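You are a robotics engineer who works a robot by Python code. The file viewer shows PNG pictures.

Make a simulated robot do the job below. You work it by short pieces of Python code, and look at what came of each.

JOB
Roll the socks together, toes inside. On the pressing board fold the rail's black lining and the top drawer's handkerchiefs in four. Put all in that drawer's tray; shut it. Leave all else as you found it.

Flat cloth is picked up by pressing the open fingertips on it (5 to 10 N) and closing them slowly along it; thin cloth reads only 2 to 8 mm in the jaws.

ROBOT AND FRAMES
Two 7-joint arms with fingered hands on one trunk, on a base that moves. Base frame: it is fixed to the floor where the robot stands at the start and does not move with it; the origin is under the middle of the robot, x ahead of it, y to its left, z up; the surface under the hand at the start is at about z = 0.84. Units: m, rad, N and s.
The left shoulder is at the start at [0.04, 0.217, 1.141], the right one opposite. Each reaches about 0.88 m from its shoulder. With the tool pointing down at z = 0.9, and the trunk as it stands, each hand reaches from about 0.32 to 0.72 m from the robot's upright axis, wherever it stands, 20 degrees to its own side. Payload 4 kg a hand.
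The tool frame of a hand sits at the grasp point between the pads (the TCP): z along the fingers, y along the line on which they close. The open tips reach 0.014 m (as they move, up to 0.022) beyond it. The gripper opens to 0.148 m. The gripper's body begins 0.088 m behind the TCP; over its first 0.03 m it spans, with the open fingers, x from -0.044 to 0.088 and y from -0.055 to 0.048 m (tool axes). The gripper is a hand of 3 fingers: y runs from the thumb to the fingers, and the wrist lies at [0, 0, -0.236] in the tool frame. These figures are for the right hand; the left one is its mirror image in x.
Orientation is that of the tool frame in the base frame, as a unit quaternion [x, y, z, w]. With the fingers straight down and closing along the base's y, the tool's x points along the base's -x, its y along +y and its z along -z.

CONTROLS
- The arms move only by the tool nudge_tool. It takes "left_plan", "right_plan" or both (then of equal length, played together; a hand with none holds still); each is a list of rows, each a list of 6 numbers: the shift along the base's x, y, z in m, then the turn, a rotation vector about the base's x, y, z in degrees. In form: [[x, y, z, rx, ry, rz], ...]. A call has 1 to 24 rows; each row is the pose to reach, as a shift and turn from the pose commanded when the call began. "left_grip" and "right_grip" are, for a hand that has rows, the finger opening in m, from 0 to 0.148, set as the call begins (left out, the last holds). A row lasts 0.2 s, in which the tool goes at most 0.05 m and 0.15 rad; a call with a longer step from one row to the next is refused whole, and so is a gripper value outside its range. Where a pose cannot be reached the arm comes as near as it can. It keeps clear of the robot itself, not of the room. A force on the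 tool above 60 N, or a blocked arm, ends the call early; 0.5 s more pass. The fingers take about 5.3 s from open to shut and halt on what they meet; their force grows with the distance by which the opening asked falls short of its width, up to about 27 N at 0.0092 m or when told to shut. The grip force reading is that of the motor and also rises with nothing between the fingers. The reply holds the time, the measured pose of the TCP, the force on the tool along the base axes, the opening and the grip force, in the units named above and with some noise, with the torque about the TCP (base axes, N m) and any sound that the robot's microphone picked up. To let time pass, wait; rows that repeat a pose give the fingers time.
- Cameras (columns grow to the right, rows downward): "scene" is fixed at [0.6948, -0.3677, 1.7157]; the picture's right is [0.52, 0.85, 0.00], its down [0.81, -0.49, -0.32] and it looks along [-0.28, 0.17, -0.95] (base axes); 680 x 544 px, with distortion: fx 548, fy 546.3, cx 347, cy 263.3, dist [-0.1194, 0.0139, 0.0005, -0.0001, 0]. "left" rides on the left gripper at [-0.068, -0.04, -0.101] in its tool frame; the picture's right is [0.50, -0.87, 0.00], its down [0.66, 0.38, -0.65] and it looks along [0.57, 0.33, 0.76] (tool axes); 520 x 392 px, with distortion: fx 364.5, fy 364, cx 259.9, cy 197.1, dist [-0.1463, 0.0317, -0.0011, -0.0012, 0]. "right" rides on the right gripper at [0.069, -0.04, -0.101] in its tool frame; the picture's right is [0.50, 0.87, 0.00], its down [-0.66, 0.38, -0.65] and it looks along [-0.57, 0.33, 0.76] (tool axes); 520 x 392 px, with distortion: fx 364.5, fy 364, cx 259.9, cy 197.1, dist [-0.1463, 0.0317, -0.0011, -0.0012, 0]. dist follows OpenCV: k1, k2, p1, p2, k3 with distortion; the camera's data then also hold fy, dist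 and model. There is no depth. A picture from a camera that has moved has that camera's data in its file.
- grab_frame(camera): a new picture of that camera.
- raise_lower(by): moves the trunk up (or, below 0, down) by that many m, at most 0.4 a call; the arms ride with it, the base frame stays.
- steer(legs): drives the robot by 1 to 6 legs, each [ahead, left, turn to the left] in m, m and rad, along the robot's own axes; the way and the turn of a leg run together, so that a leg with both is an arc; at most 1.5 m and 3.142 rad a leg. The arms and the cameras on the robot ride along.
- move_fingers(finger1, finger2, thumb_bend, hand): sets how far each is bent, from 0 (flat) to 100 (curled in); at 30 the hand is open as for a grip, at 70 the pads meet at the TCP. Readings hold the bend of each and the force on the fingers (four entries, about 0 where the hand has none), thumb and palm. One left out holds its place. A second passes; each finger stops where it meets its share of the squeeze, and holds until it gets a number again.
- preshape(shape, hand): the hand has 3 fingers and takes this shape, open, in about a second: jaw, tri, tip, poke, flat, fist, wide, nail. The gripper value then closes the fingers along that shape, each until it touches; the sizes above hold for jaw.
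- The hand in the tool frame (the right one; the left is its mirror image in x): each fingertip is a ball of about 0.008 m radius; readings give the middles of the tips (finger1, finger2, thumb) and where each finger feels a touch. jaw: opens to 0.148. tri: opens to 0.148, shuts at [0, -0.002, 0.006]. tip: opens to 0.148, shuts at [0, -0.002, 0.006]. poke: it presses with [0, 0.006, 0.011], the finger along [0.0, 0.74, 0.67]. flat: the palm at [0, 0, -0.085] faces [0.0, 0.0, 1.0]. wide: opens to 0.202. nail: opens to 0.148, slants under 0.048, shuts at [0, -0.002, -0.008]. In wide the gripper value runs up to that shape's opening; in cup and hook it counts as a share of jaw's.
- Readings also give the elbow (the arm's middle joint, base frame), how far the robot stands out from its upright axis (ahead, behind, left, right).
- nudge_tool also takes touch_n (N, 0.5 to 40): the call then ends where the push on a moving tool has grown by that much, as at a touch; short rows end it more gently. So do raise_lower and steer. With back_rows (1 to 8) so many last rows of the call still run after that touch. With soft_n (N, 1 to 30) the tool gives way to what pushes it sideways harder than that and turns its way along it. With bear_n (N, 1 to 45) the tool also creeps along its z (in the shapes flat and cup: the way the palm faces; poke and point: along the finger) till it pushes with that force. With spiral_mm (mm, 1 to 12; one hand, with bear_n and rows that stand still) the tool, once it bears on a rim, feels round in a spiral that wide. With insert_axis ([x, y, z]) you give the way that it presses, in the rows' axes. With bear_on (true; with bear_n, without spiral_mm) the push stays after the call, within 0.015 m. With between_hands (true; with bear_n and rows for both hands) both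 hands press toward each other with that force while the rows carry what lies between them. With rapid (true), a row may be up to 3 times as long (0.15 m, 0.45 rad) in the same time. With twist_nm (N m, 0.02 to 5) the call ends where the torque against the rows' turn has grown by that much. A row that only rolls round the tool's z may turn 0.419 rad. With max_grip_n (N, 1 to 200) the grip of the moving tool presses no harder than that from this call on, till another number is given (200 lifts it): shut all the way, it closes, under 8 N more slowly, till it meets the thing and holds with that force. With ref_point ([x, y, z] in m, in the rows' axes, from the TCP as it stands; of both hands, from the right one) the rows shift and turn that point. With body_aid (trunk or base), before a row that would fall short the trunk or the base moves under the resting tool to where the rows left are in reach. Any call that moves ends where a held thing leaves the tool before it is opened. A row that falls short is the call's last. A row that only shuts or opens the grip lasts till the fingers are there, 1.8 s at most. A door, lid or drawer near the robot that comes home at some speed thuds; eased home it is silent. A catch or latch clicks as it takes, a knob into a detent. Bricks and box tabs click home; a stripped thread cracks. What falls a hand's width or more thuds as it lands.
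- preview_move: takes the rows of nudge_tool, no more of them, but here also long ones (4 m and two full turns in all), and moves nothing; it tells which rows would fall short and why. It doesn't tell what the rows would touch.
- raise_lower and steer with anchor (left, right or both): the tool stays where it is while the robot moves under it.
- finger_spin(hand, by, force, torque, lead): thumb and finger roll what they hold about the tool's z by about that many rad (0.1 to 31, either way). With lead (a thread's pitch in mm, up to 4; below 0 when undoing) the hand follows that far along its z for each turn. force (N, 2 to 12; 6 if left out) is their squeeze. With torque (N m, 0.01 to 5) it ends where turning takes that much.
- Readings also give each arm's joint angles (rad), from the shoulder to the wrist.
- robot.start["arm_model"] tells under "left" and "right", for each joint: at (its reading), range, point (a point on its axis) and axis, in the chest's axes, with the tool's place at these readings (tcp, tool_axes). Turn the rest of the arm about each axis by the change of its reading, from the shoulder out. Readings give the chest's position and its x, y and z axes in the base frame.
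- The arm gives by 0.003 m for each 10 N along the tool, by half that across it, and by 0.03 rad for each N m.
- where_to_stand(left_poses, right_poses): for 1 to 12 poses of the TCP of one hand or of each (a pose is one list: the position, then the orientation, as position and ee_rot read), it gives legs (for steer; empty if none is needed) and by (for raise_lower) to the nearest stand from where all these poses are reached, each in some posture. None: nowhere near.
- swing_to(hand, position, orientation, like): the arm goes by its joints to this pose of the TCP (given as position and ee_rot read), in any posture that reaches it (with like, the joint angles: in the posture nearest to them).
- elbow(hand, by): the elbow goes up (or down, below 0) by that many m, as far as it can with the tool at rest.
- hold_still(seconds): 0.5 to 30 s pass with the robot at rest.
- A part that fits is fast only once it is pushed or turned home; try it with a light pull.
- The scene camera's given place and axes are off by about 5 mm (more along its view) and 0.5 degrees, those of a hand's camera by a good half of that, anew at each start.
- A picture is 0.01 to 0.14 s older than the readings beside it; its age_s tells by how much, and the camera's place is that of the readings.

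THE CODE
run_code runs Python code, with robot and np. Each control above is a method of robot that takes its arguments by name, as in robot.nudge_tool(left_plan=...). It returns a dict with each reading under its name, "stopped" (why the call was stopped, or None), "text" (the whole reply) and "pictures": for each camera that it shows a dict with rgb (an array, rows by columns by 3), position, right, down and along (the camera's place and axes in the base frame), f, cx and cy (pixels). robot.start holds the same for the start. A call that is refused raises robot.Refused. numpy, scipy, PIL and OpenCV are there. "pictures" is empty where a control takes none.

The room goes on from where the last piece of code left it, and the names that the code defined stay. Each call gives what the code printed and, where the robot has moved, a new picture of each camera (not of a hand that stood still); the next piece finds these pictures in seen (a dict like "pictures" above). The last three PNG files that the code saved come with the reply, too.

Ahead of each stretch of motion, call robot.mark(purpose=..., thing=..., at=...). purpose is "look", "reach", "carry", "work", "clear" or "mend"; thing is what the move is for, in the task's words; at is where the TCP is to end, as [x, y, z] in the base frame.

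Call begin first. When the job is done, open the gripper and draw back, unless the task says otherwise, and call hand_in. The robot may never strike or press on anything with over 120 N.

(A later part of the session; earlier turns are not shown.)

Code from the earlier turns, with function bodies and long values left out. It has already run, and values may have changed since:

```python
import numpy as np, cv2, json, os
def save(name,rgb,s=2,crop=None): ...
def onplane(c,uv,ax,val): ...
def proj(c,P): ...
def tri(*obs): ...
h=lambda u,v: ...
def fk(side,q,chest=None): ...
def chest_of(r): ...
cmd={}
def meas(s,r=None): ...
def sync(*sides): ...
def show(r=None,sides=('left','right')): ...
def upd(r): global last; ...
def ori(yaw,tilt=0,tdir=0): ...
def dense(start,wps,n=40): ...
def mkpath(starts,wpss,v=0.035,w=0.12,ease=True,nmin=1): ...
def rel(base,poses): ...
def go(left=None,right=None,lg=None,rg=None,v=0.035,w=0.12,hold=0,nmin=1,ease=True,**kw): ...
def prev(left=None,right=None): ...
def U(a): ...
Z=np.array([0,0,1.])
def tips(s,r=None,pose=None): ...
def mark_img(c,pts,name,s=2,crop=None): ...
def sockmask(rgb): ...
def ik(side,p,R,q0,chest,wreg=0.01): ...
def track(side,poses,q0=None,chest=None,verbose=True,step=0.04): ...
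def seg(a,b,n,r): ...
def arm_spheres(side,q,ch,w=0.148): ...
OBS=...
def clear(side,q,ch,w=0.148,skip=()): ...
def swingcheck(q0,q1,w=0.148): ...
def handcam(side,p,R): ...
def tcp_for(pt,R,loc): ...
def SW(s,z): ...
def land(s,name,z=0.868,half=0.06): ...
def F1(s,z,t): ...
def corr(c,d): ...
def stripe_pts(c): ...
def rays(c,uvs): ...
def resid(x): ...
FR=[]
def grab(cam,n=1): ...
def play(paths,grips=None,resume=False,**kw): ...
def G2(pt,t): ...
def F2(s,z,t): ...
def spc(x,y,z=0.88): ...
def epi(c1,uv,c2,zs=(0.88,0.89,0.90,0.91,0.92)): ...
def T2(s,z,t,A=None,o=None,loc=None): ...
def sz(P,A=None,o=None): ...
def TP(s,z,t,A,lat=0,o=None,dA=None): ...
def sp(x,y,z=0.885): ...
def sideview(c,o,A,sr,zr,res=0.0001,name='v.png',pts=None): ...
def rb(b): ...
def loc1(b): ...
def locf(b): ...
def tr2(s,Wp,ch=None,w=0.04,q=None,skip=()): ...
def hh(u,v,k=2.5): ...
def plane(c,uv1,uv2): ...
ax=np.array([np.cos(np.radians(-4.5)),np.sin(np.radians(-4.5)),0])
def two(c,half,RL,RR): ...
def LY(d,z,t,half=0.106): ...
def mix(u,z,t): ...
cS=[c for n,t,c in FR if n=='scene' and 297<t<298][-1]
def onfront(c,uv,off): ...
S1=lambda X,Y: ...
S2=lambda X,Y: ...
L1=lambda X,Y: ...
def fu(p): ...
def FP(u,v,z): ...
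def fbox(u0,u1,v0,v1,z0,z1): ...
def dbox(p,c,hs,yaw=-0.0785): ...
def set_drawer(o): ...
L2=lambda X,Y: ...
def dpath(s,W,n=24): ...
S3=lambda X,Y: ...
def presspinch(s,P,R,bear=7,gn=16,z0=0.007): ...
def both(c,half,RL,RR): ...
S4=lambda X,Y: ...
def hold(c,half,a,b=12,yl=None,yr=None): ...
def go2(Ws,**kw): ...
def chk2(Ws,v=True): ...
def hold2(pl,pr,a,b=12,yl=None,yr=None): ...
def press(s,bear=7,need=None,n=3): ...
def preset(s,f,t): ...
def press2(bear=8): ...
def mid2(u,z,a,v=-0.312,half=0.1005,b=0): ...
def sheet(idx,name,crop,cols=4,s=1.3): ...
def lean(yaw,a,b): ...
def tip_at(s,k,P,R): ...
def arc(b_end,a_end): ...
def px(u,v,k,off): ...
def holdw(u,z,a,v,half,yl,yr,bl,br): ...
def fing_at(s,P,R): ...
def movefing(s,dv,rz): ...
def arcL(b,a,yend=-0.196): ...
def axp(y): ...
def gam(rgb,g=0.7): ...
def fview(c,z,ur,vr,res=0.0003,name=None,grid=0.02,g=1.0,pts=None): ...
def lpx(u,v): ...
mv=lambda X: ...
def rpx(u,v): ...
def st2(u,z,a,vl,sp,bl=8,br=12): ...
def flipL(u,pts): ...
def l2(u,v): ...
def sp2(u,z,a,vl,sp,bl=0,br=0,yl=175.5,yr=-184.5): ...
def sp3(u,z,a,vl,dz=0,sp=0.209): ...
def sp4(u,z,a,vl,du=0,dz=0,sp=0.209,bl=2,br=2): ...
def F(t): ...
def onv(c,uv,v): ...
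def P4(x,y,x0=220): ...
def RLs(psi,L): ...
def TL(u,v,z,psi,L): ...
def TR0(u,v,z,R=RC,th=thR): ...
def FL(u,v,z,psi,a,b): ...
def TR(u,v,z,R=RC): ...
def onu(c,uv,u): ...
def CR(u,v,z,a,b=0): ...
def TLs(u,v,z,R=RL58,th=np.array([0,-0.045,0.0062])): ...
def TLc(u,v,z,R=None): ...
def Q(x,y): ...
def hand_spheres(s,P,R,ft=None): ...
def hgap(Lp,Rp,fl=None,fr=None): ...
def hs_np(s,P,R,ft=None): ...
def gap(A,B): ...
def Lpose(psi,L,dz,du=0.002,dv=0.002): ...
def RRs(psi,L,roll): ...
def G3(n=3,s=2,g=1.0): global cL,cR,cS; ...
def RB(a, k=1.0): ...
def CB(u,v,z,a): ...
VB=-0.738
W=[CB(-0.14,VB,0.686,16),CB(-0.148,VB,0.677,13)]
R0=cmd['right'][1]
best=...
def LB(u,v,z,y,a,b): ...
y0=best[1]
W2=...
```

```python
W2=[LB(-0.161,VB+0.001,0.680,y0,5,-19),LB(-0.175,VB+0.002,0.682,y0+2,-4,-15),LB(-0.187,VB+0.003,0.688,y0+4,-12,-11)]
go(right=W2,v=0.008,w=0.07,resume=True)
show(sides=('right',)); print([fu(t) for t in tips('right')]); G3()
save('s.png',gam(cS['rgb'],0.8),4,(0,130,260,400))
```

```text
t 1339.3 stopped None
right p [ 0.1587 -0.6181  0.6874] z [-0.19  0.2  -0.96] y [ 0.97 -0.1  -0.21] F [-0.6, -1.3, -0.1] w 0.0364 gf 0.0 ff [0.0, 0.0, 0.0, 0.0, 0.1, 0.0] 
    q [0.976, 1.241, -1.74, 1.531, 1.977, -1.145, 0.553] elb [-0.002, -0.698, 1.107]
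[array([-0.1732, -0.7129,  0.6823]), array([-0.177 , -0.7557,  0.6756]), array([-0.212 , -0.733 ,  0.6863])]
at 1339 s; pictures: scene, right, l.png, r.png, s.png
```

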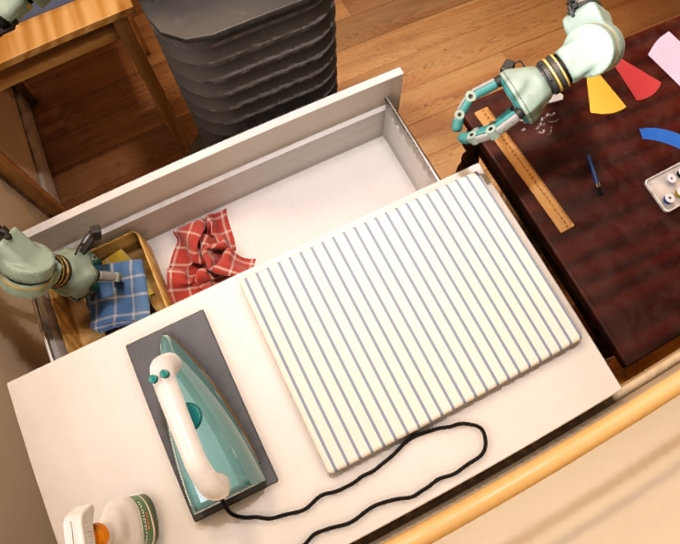

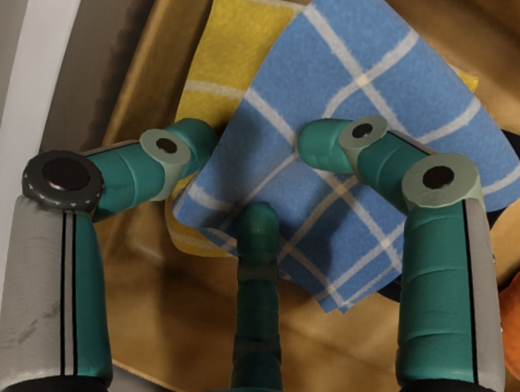

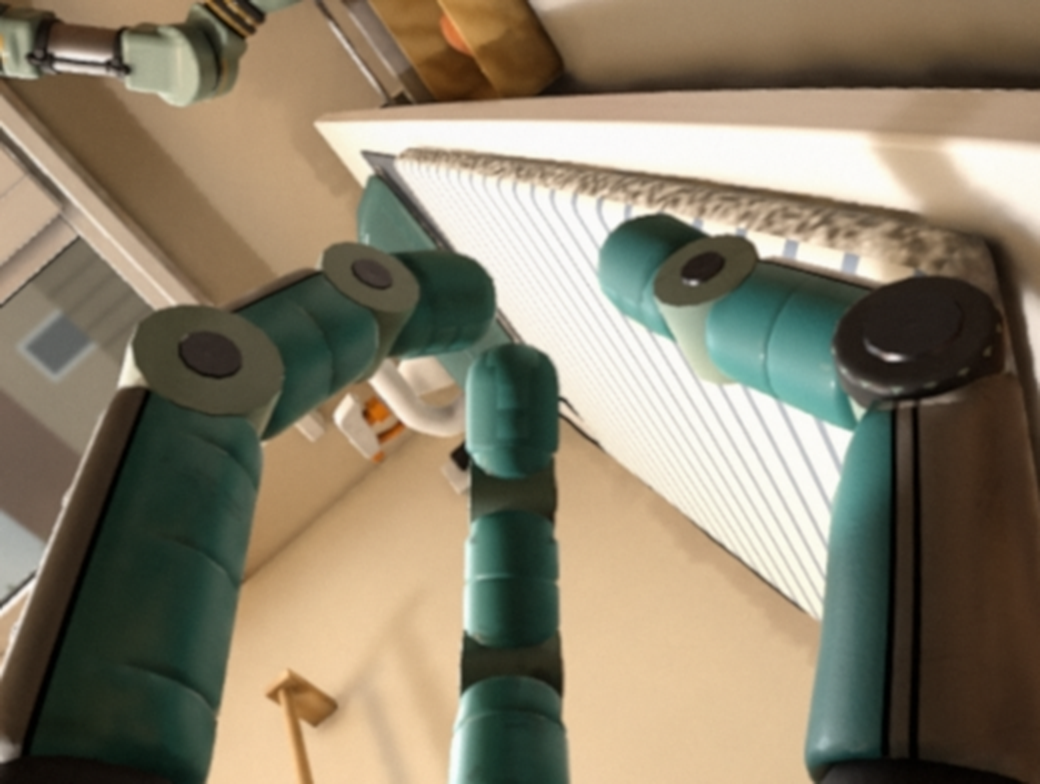

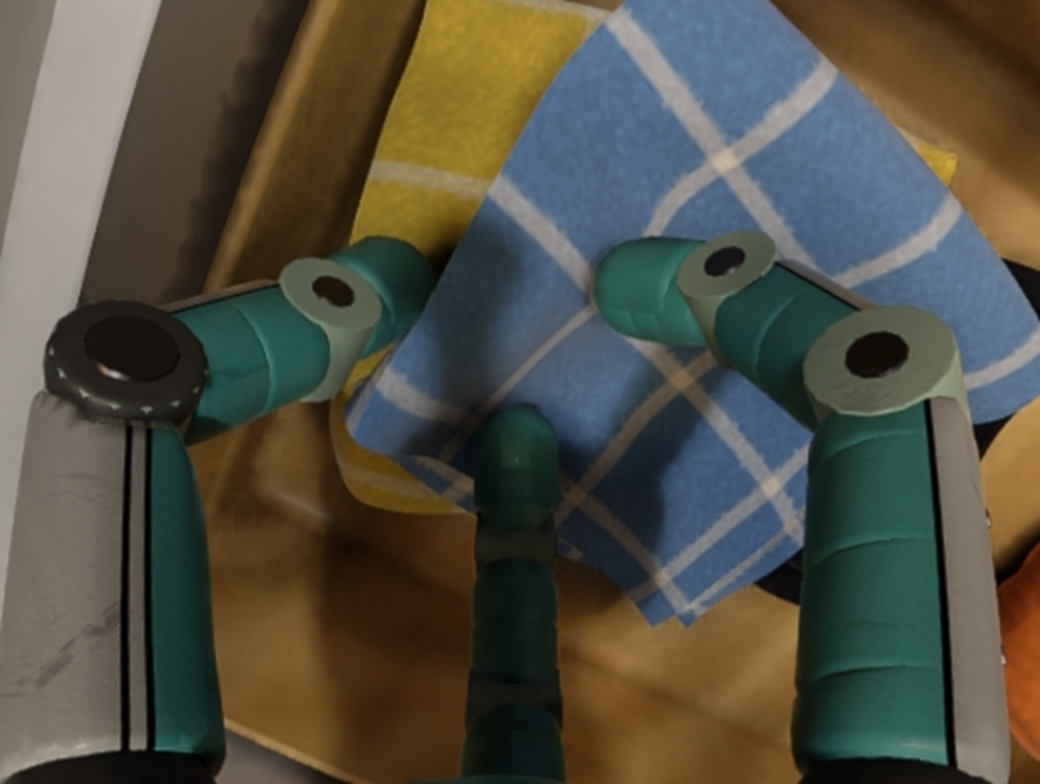

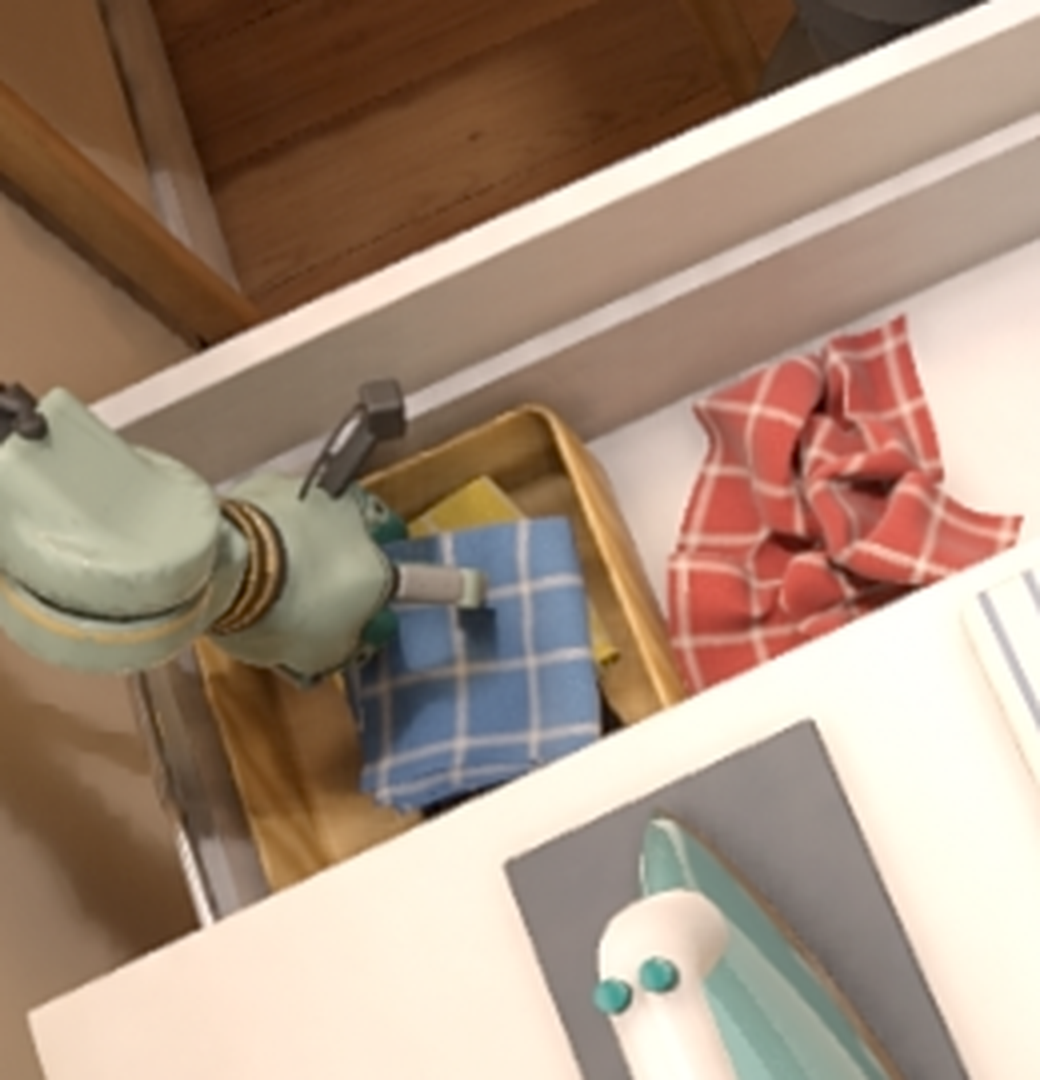

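```python
W2=[LB(-0.191,VB+0.016,0.688,y0+4,-13,-9),LB(-0.193,VB+0.032,0.697,y0+4,-14,-7),LB(-0.193,VB+0.04,0.72,y0+4,-13,-5),LB(-0.19,VB+0.045,0.75,y0+4,-10,-4)]
tr2('right',W2,w=0.035)
go(right=W2,v=0.01,w=0.07,resume=True)
show(sides=('right',)); print([fu(t) for t in tips('right')]); G3()
save('s.png',gam(cS['rgb'],0.8),4,(0,130,260,400))
```

```text
[ 0.15 -0.6   0.69] err 0.000 0.0 q [ 0.99  1.22 -1.76  1.57  1.93 -1.17  0.65] elb [ 0.01 -0.69  1.1 ] wr [ 0.2  -0.65  0.91]
       [('trayF', 0.007), ('dfront', 0.01), ('panel', 0.021)]
[ 0.15 -0.59  0.7 ] err 0.000 0.0 q [ 1.03  1.21 -1.78  1.65  1.88 -1.23  0.79] elb [ 0.01 -0.69  1.11] wr [ 0.21 -0.62  0.92]
       [('trayF', 0.005), ('dfront', 0.013), ('panel', 0.02)]
[ 0.15 -0.58  0.72] err 0.000 0.0 q [ 1.08  1.24 -1.78  1.76  1.83 -1.29  0.92] elb [ 0.   -0.7   1.12] wr [ 0.21 -0.61  0.95]
       [('trayF', 0.01), ('panel', 0.019), ('dfront', 0.023)]
[ 0.16 -0.58  0.75] err 0.000 0.0 q [ 1.13  1.3  -1.76  1.88  1.79 -1.33  1.02] elb [-0.01 -0.7   1.13] wr [ 0.2  -0.6   0.98]
       [('panel', 0.02), ('dfront', 0.032), ('trayF', 0.036)]
t 1341.8 stopped None
right p [ 0.1587 -0.5749  0.7494] z [-0.16  0.09 -0.98] y [ 0.98 -0.12 -0.17] F [-1.0, -1.4, 0.3] w 0.0364 gf 0.1 ff [0.0, 0.0, 0.0, 0.0, 0.0, 0.0] 
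    q [1.157, 1.306, -1.803, 1.899, 1.775, -1.307, 1.026] elb [-0.011, -0.707, 1.137]
[array([-0.1765, -0.6705,  0.7422]), array([-0.1799, -0.7138,  0.7404]), array([-0.2153, -0.6903,  0.7473])]
at 1342 s; pictures: scene, right, l.png, r.png, s.png
```

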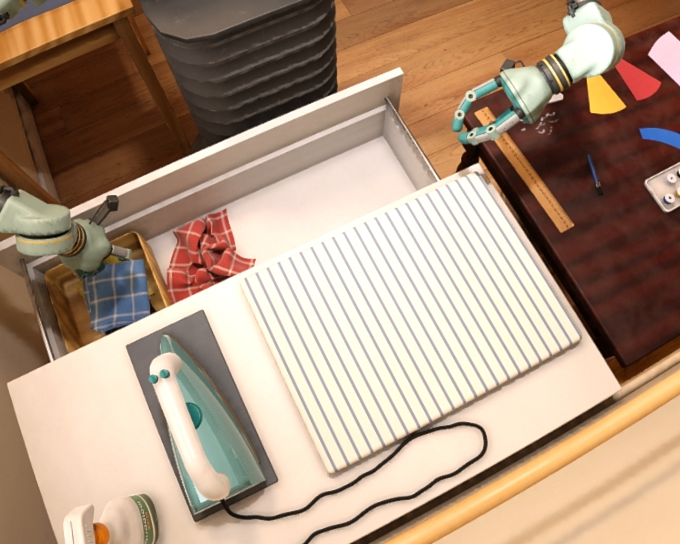

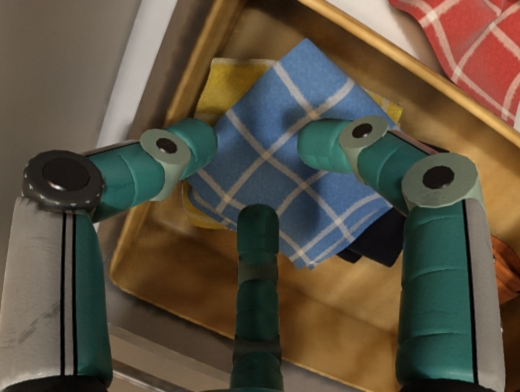

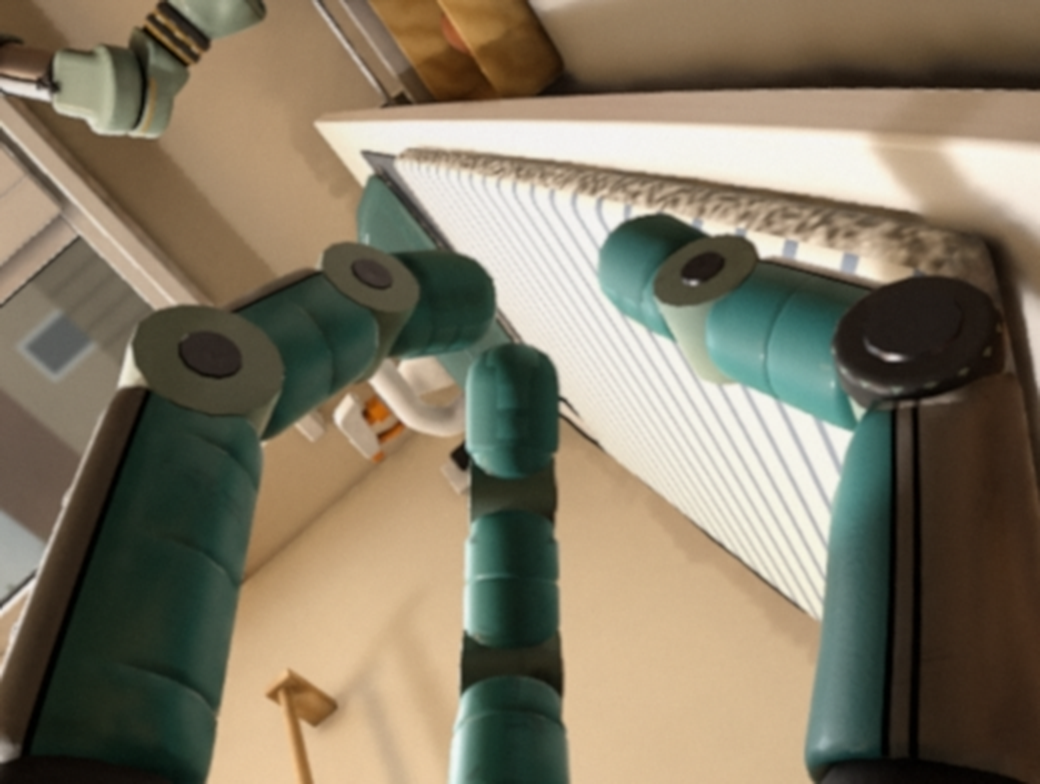

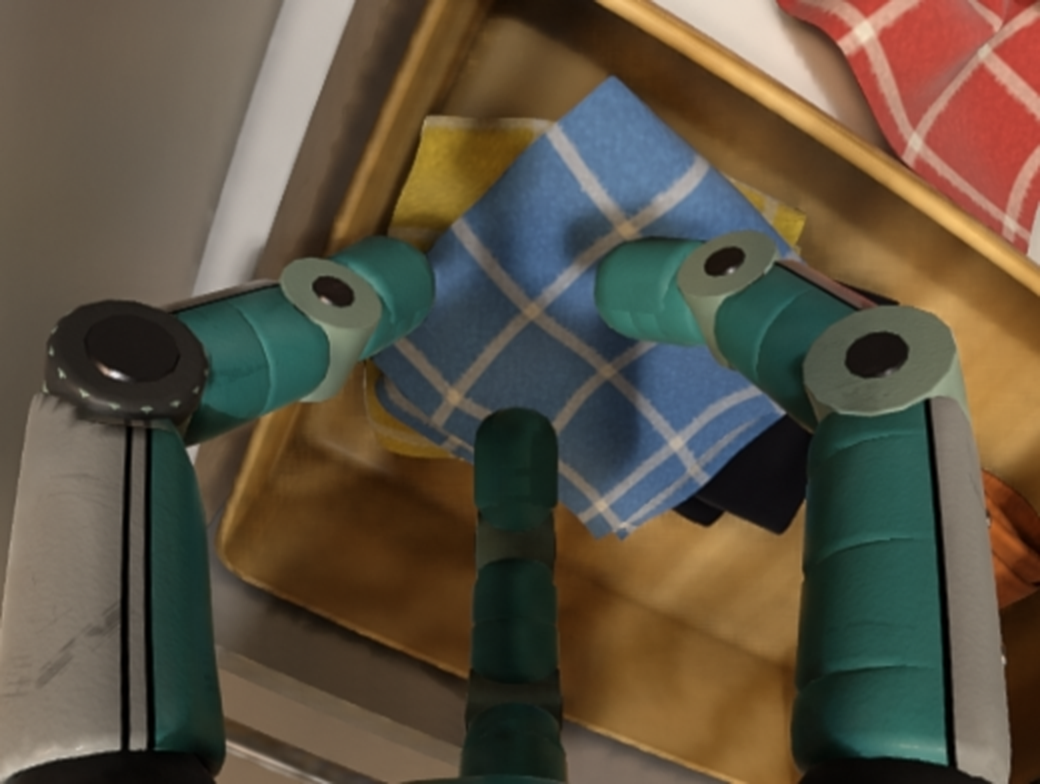

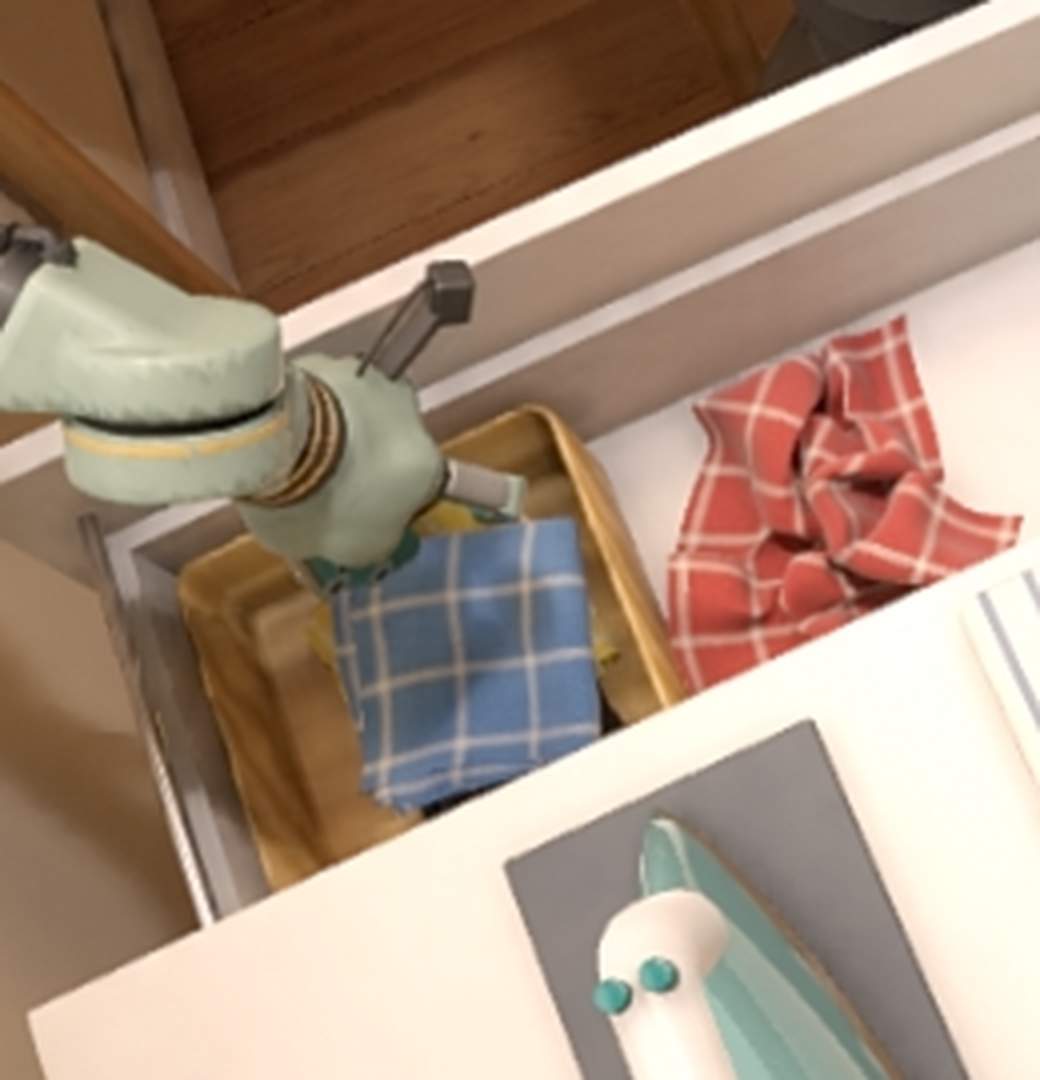

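```python
cS=grab('scene',8)
fview(cS,0.632,(-0.26,-0.03),(-0.66,-0.40),0.00025,'f.png',0.02,0.8)
fview(cS,0.66,(-0.26,-0.03),(-0.86,-0.62),0.00025,'t.png',0.02,0.8)
```

```text
at 1342 s; pictures: f.png, t.png
```

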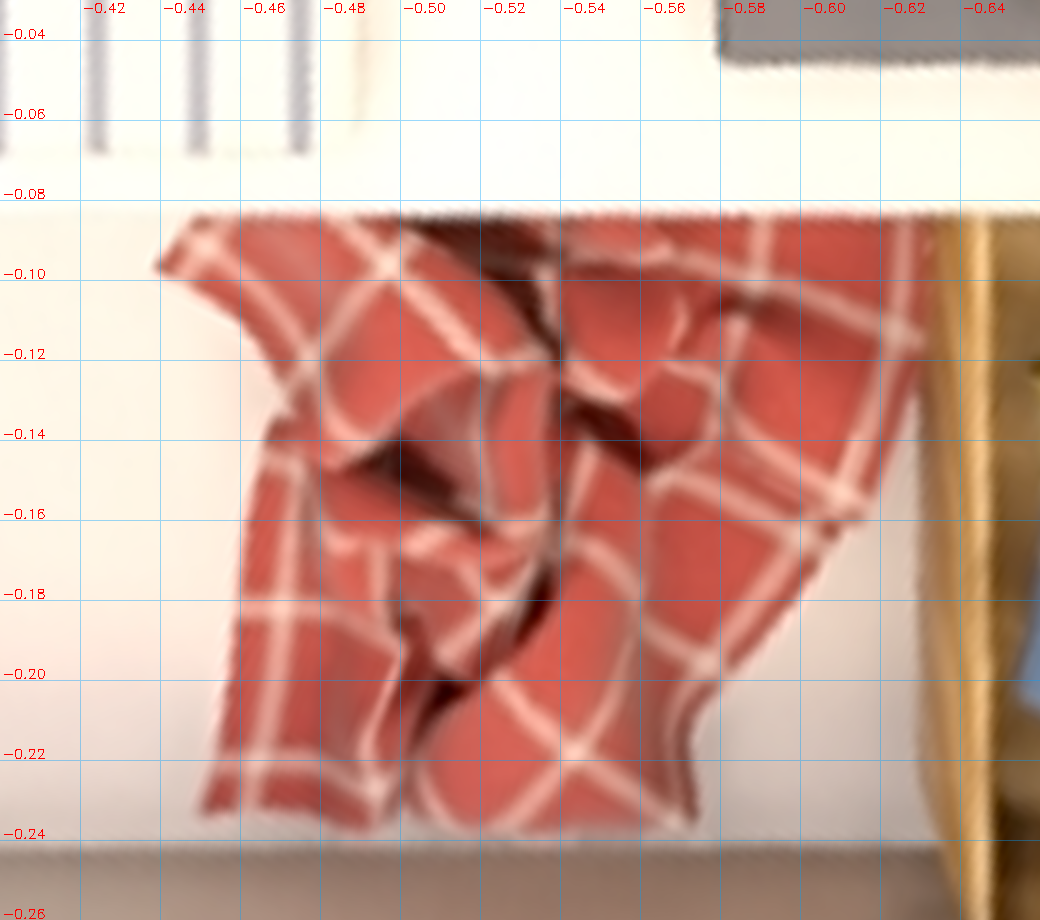

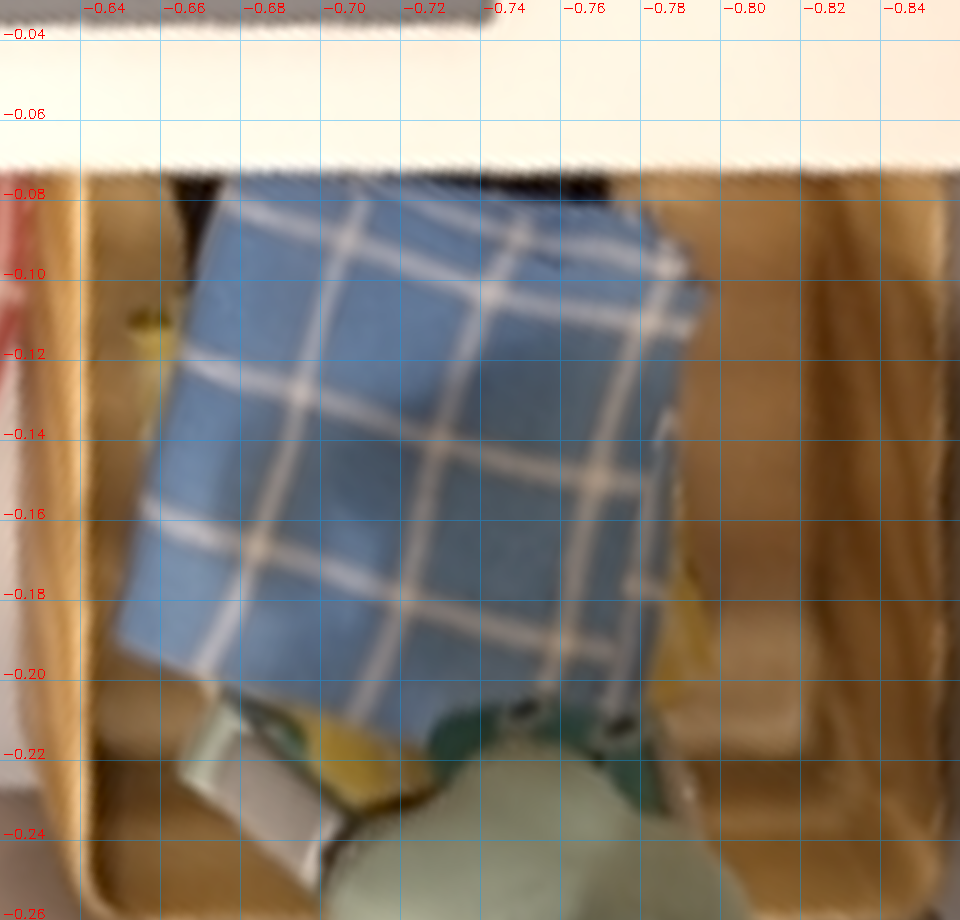

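```python
Ct=np.array([-0.0965,-0.439])
def pinchpose(yaw,zz,d=0.009,a=0):
    R=lean(yaw,a,0)
    th=FP(Ct[0]+0.001,Ct[1]-d,0)
    yv=R.apply([0,1,0]); yv[2]=0
    p=th+yv*0.028; p[2]=zz
    return (p,R)
for yw in (-435,-445):
    print(yw)
    W=[LB(-0.17,-0.66,0.80,-375,-2,0),LB(-0.14,-0.56,0.80,-405,0,0),(pinchpose(yw,0.74)[0]-ax*0.02,lean(yw,0,0)),pinchpose(yw,0.68),pinchpose(yw,0.6436)]
    tr2('right',W,w=0.042,skip=('floor',))
    prev(right=W)
```

```text
-435
[ 0.18 -0.54  0.8 ] err 0.000 0.0 q [ 1.25  1.31 -1.77  2.11  1.66 -1.43  1.46] elb [-0.01 -0.71  1.15] wr [ 0.19 -0.55  1.04]
       [('panel', 0.04), ('dfront', 0.076), ('trayL', 0.077)]
[ 0.22 -0.45  0.8 ] err 0.000 0.0 q [ 1.28  1.05 -1.79  2.17  1.61 -1.51  2.34] elb [ 0.08 -0.67  1.13] wr [ 0.22 -0.45  1.04]
       [('panel', 0.076), ('top', 0.082), ('trayL', 0.088)]
[ 0.26 -0.36  0.74] err 0.000 0.0 q [ 1.18  0.75 -1.79  1.96  1.52 -1.48  2.98] elb [ 0.15 -0.6   1.08] wr [ 0.26 -0.36  0.98]
       [('top', 0.033), ('board', 0.048), ('iron', 0.097)]
[ 0.28 -0.37  0.68] err 0.000 0.0 q [ 1.07  0.68 -1.78  1.74  1.44 -1.36  2.83] elb [ 0.15 -0.58  1.04] wr [ 0.28 -0.37  0.92]
       [('top', 0.022), ('board', 0.031), ('dfloor', 0.038)]
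[ 0.28 -0.37  0.64] err 0.000 0.0 q [ 1.    0.64 -1.78  1.64  1.38 -1.29  2.77] elb [ 0.15 -0.57  1.02] wr [ 0.28 -0.37  0.88]
       [('dfloor', 0.002), ('top', 0.009), ('board', 0.019)]
every row is in reach
right fingertips at the last pose, as now bent (base frame): [[0.304, -0.373, 0.637], [0.262, -0.384, 0.637], [0.273, -0.342, 0.637]]
-445
[ 0.18 -0.54  0.8 ] err 0.000 0.0 q [ 1.25  1.31 -1.77  2.11  1.66 -1.43  1.46] elb [-0.01 -0.71  1.15] wr [ 0.19 -0.55  1.04]
       [('panel', 0.04), ('dfront', 0.076), ('trayL', 0.077)]
[ 0.22 -0.45  0.8 ] err 0.000 0.0 q [ 1.28  1.05 -1.79  2.17  1.61 -1.51  2.34] elb [ 0.08 -0.67  1.13] wr [ 0.22 -0.45  1.04]
       [('panel', 0.076), ('top', 0.082), ('trayL', 0.088)]
[ 0.25 -0.37  0.74] err 0.007 4.7 q [ 1.66  0.49 -2.55  1.9   1.59 -0.75  2.98] elb [ 0.22 -0.54  1.2 ] wr [ 0.28 -0.38  0.98]
       [('top', 0.016), ('board', 0.031), ('iron', 0.077)]
[ 0.27 -0.37  0.68] err 0.000 0.0 q [ 0.51  0.59 -0.93  1.76  1.4  -1.97  2.92] elb [ 0.06 -0.55  0.93] wr [ 0.27 -0.37  0.92]
       [('top', 0.018), ('panel', 0.032), ('board', 0.035)]
[ 0.27 -0.37  0.64] err 0.000 0.0 q [ 0.47  0.55 -0.93  1.66  1.29 -1.85  2.8 ] elb [ 0.06 -0.54  0.91] wr [ 0.27 -0.37  0.88]
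       [('dfloor', 0.002), ('top', 0.014), ('panel', 0.021)]
right hand would fall short: row 3, 4 (row 3: joint 7 at its end (1 is at the shoulder); short by 0.022 m and 0.14 rad; another posture of the arm reaches the last pose; with body_aid the robot looks for a place from which the rows are in reach)
right fingertips at the last pose, as now bent (base frame): [[0.298, -0.378, 0.637], [0.254, -0.382, 0.637], [0.273, -0.342, 0.637]]
at 1342 s; pictures: scene
```

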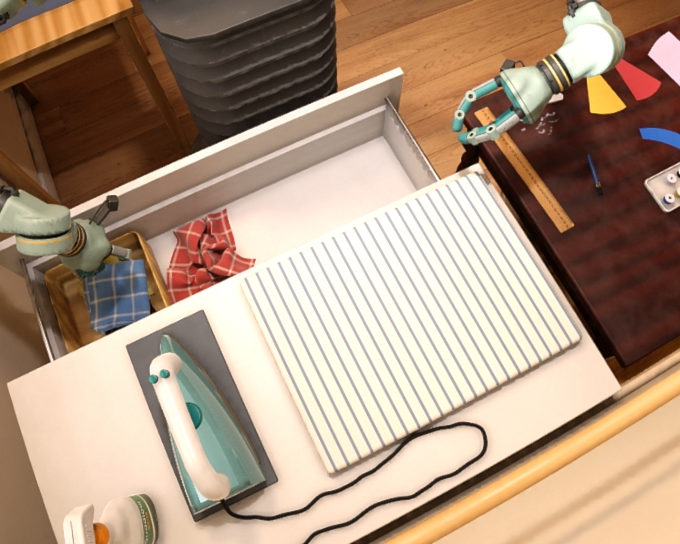

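```python
robot.mark(purpose='reach',thing='red handkerchief',at=list(pinchpose(-435,0.6436)[0]))
W=[LB(-0.172,-0.66,0.785,-375,-3,0),LB(-0.14,-0.56,0.785,-402,1,0),LB(-0.108,-0.48,0.725,-431,3,0)]
tr2('right',W,w=0.042)
go(right=W,rg=0.042,v=0.03)
show(sides=('right',)); G3()
fview(cR,0.632,(-0.18,-0.0),(-0.58,-0.40),0.0002,'f.png',0.02,0.8)
```

```text
[ 0.18 -0.54  0.78] err 0.000 0.0 q [ 1.22  1.29 -1.79  2.08  1.64 -1.4   1.44] elb [-0.   -0.7   1.14] wr [ 0.19 -0.55  1.02]
       [('panel', 0.034), ('trayL', 0.062), ('dfront', 0.064)]
[ 0.22 -0.45  0.78] err 0.000 0.0 q [ 1.24  1.05 -1.79  2.16  1.55 -1.48  2.29] elb [ 0.08 -0.67  1.12] wr [ 0.21 -0.45  1.02]
       [('panel', 0.072), ('trayL', 0.075), ('top', 0.084)]
[ 0.26 -0.37  0.72] err 0.000 0.0 q [ 1.11  0.77 -1.77  1.98  1.41 -1.47  2.93] elb [ 0.14 -0.61  1.06] wr [ 0.24 -0.37  0.96]
       [('top', 0.044), ('board', 0.061), ('dfloor', 0.082)]
t 1345.3 stopped None
right p [ 0.2576 -0.37    0.7242] z [ 0.05 -0.01 -1.  ] y [ 0.33 -0.94  0.02] F [-0.5, -1.3, 0.9] w 0.0432 gf 0.0 ff [0.1, 0.1, 0.0, 0.1, 0.0, 0.0] 
    q [1.133, 0.771, -1.801, 1.993, 1.398, -1.454, 2.946] elb [0.14, -0.607, 1.067]
at 1345 s; pictures: scene, right, l.png, r.png, f.png
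```

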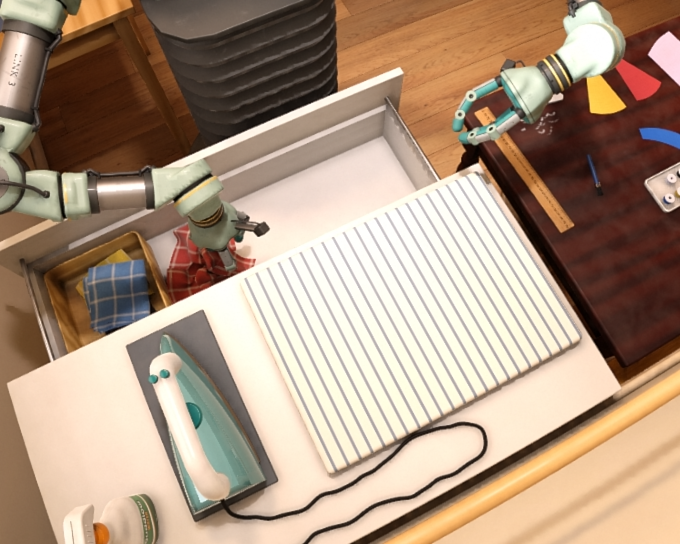

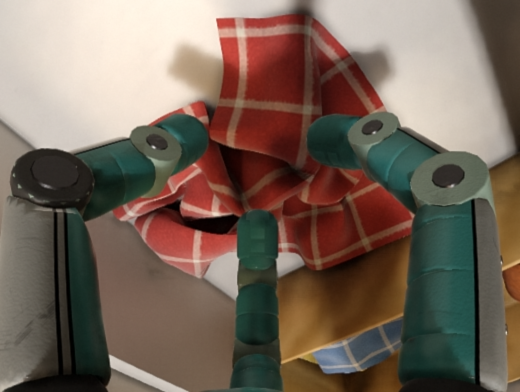

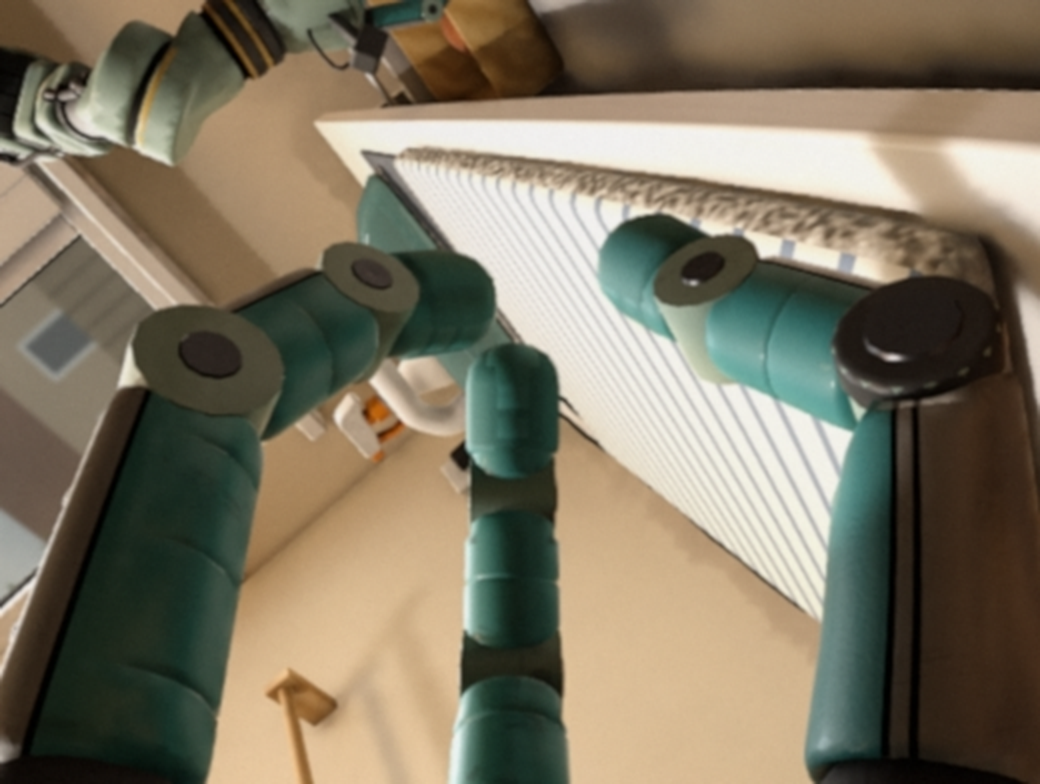

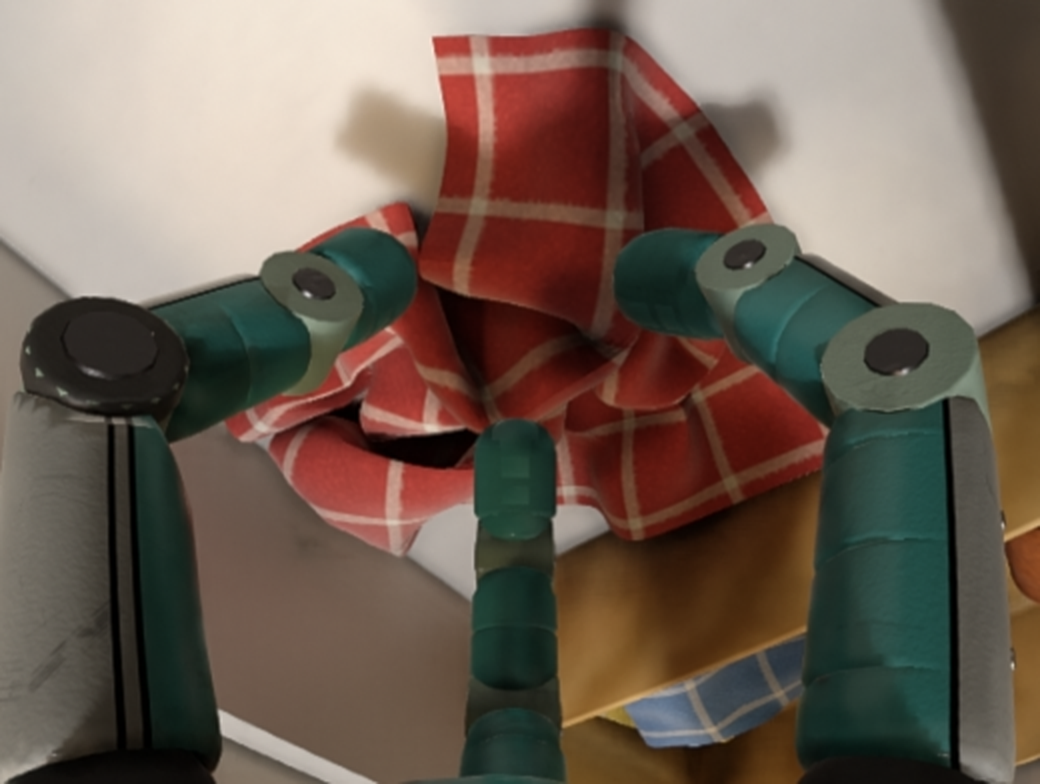

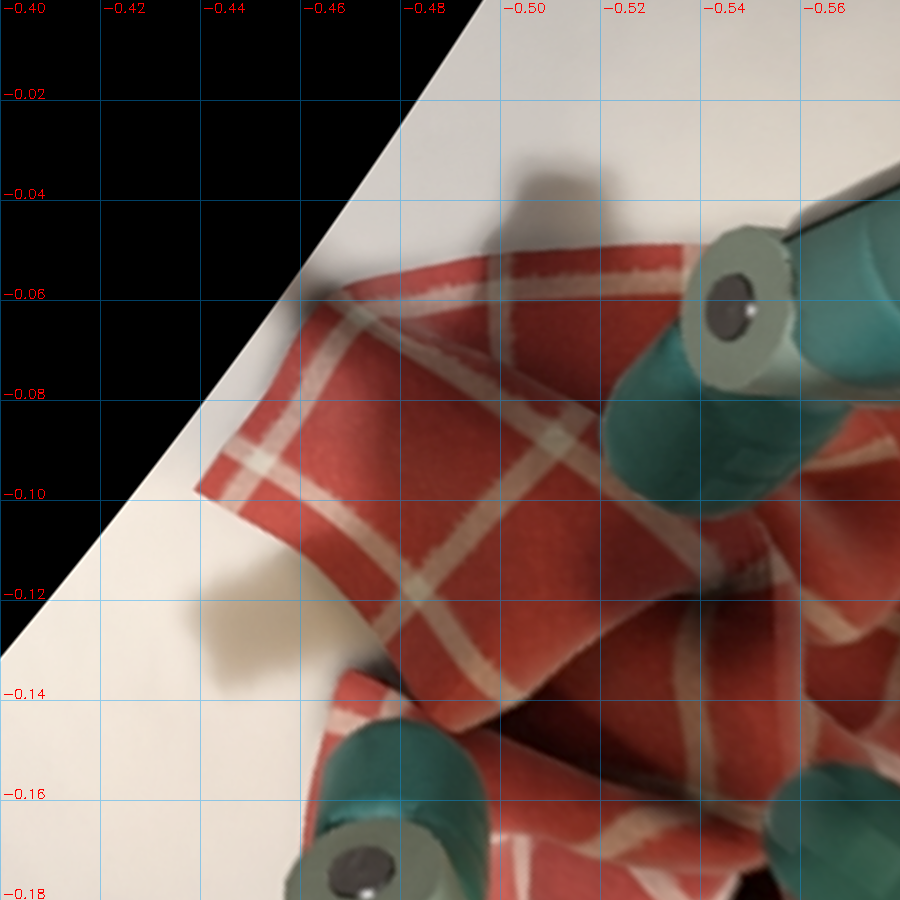

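```python
cS0=[c for n,t,c in FR if n=='scene' and t<1343][-1]
def pS(u,v,c=cS0,z=0.632): return proj(c,FP(u,v,z))[0]
for nm,a,b in [('tip',(-0.0965,-0.4385),(-0.098,-0.439)),('x1',(-0.091,-0.4515),(-0.0925,-0.452)),('x2',(-0.119,-0.477),(-0.118,-0.483)),('x3',(-0.096,-0.497),(-0.088,-0.511)),('x4',(-0.122,-0.523),(-0.116,-0.545))]:
    p,e=tri((cS0,pS(*a)),(cR,pS(*b,c=cR))); print(nm,fu(p),e)
```

```text
tip [-0.0984 -0.439   0.6281] [0.0006, 0.0006]
x1 [-0.0925 -0.452   0.6292] [0.0006, 0.0006]
x2 [-0.1125 -0.4766  0.6494] [0.0007, 0.0007]
x3 [-0.0837 -0.4954  0.6638] [0.0002, 0.0002]
x4 [-0.1059 -0.52    0.6702] [0.0002, 0.0002]
at 1345 s; pictures: none, as the robot has not moved
```

```python
Rp=lean(-434,2,0)
yv=Rp.apply([0,1,0]); yv[2]=0
Pp=FP(-0.0985,-0.4435,0.6436)+yv*0.0255
print(fu(Pp))
tr2('right',[(Pp+Z*0.04,Rp),(Pp,Rp)],w=0.036)
go(right=[(Pp+Z*0.04,Rp),(Pp+Z*0.012,Rp)],rg=0.036,v=0.018,resume=True)
show(sides=('right',)); print([fu(t) for t in tips('right')]); G3()
```

```text
[-0.0896 -0.4674  0.6436]
[ 0.28 -0.36  0.68] err 0.000 0.0 q [ 1.07  0.68 -1.79  1.8   1.38 -1.37  2.88] elb [ 0.15 -0.58  1.04] wr [ 0.27 -0.36  0.92]
       [('top', 0.026), ('dfloor', 0.041), ('board', 0.043)]
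[ 0.28 -0.36  0.64] err 0.000 0.0 q [ 0.99  0.64 -1.79  1.68  1.31 -1.29  2.82] elb [ 0.15 -0.57  1.02] wr [ 0.27 -0.36  0.88]
       [('dfloor', 0.001), ('top', 0.02), ('board', 0.03)]
t 1347.0 stopped None
right p [ 0.2763 -0.3593  0.6553] z [ 0.04 -0.01 -1.  ] y [ 0.28 -0.96  0.02] F [-0.1, -1.4, 1.0] w 0.0371 gf 0.1 ff [0.1, 0.1, 0.0, 0.1, 0.0, 0.0] 
    q [1.011, 0.66, -1.782, 1.737, 1.325, -1.332, 2.859] elb [0.146, -0.575, 1.025]
[array([-0.0646, -0.4722,  0.6498]), array([-0.1061, -0.488 ,  0.6486]), array([-0.0983, -0.4423,  0.6484])]
at 1347 s; pictures: scene, right, s.png, l.png, r.png
```

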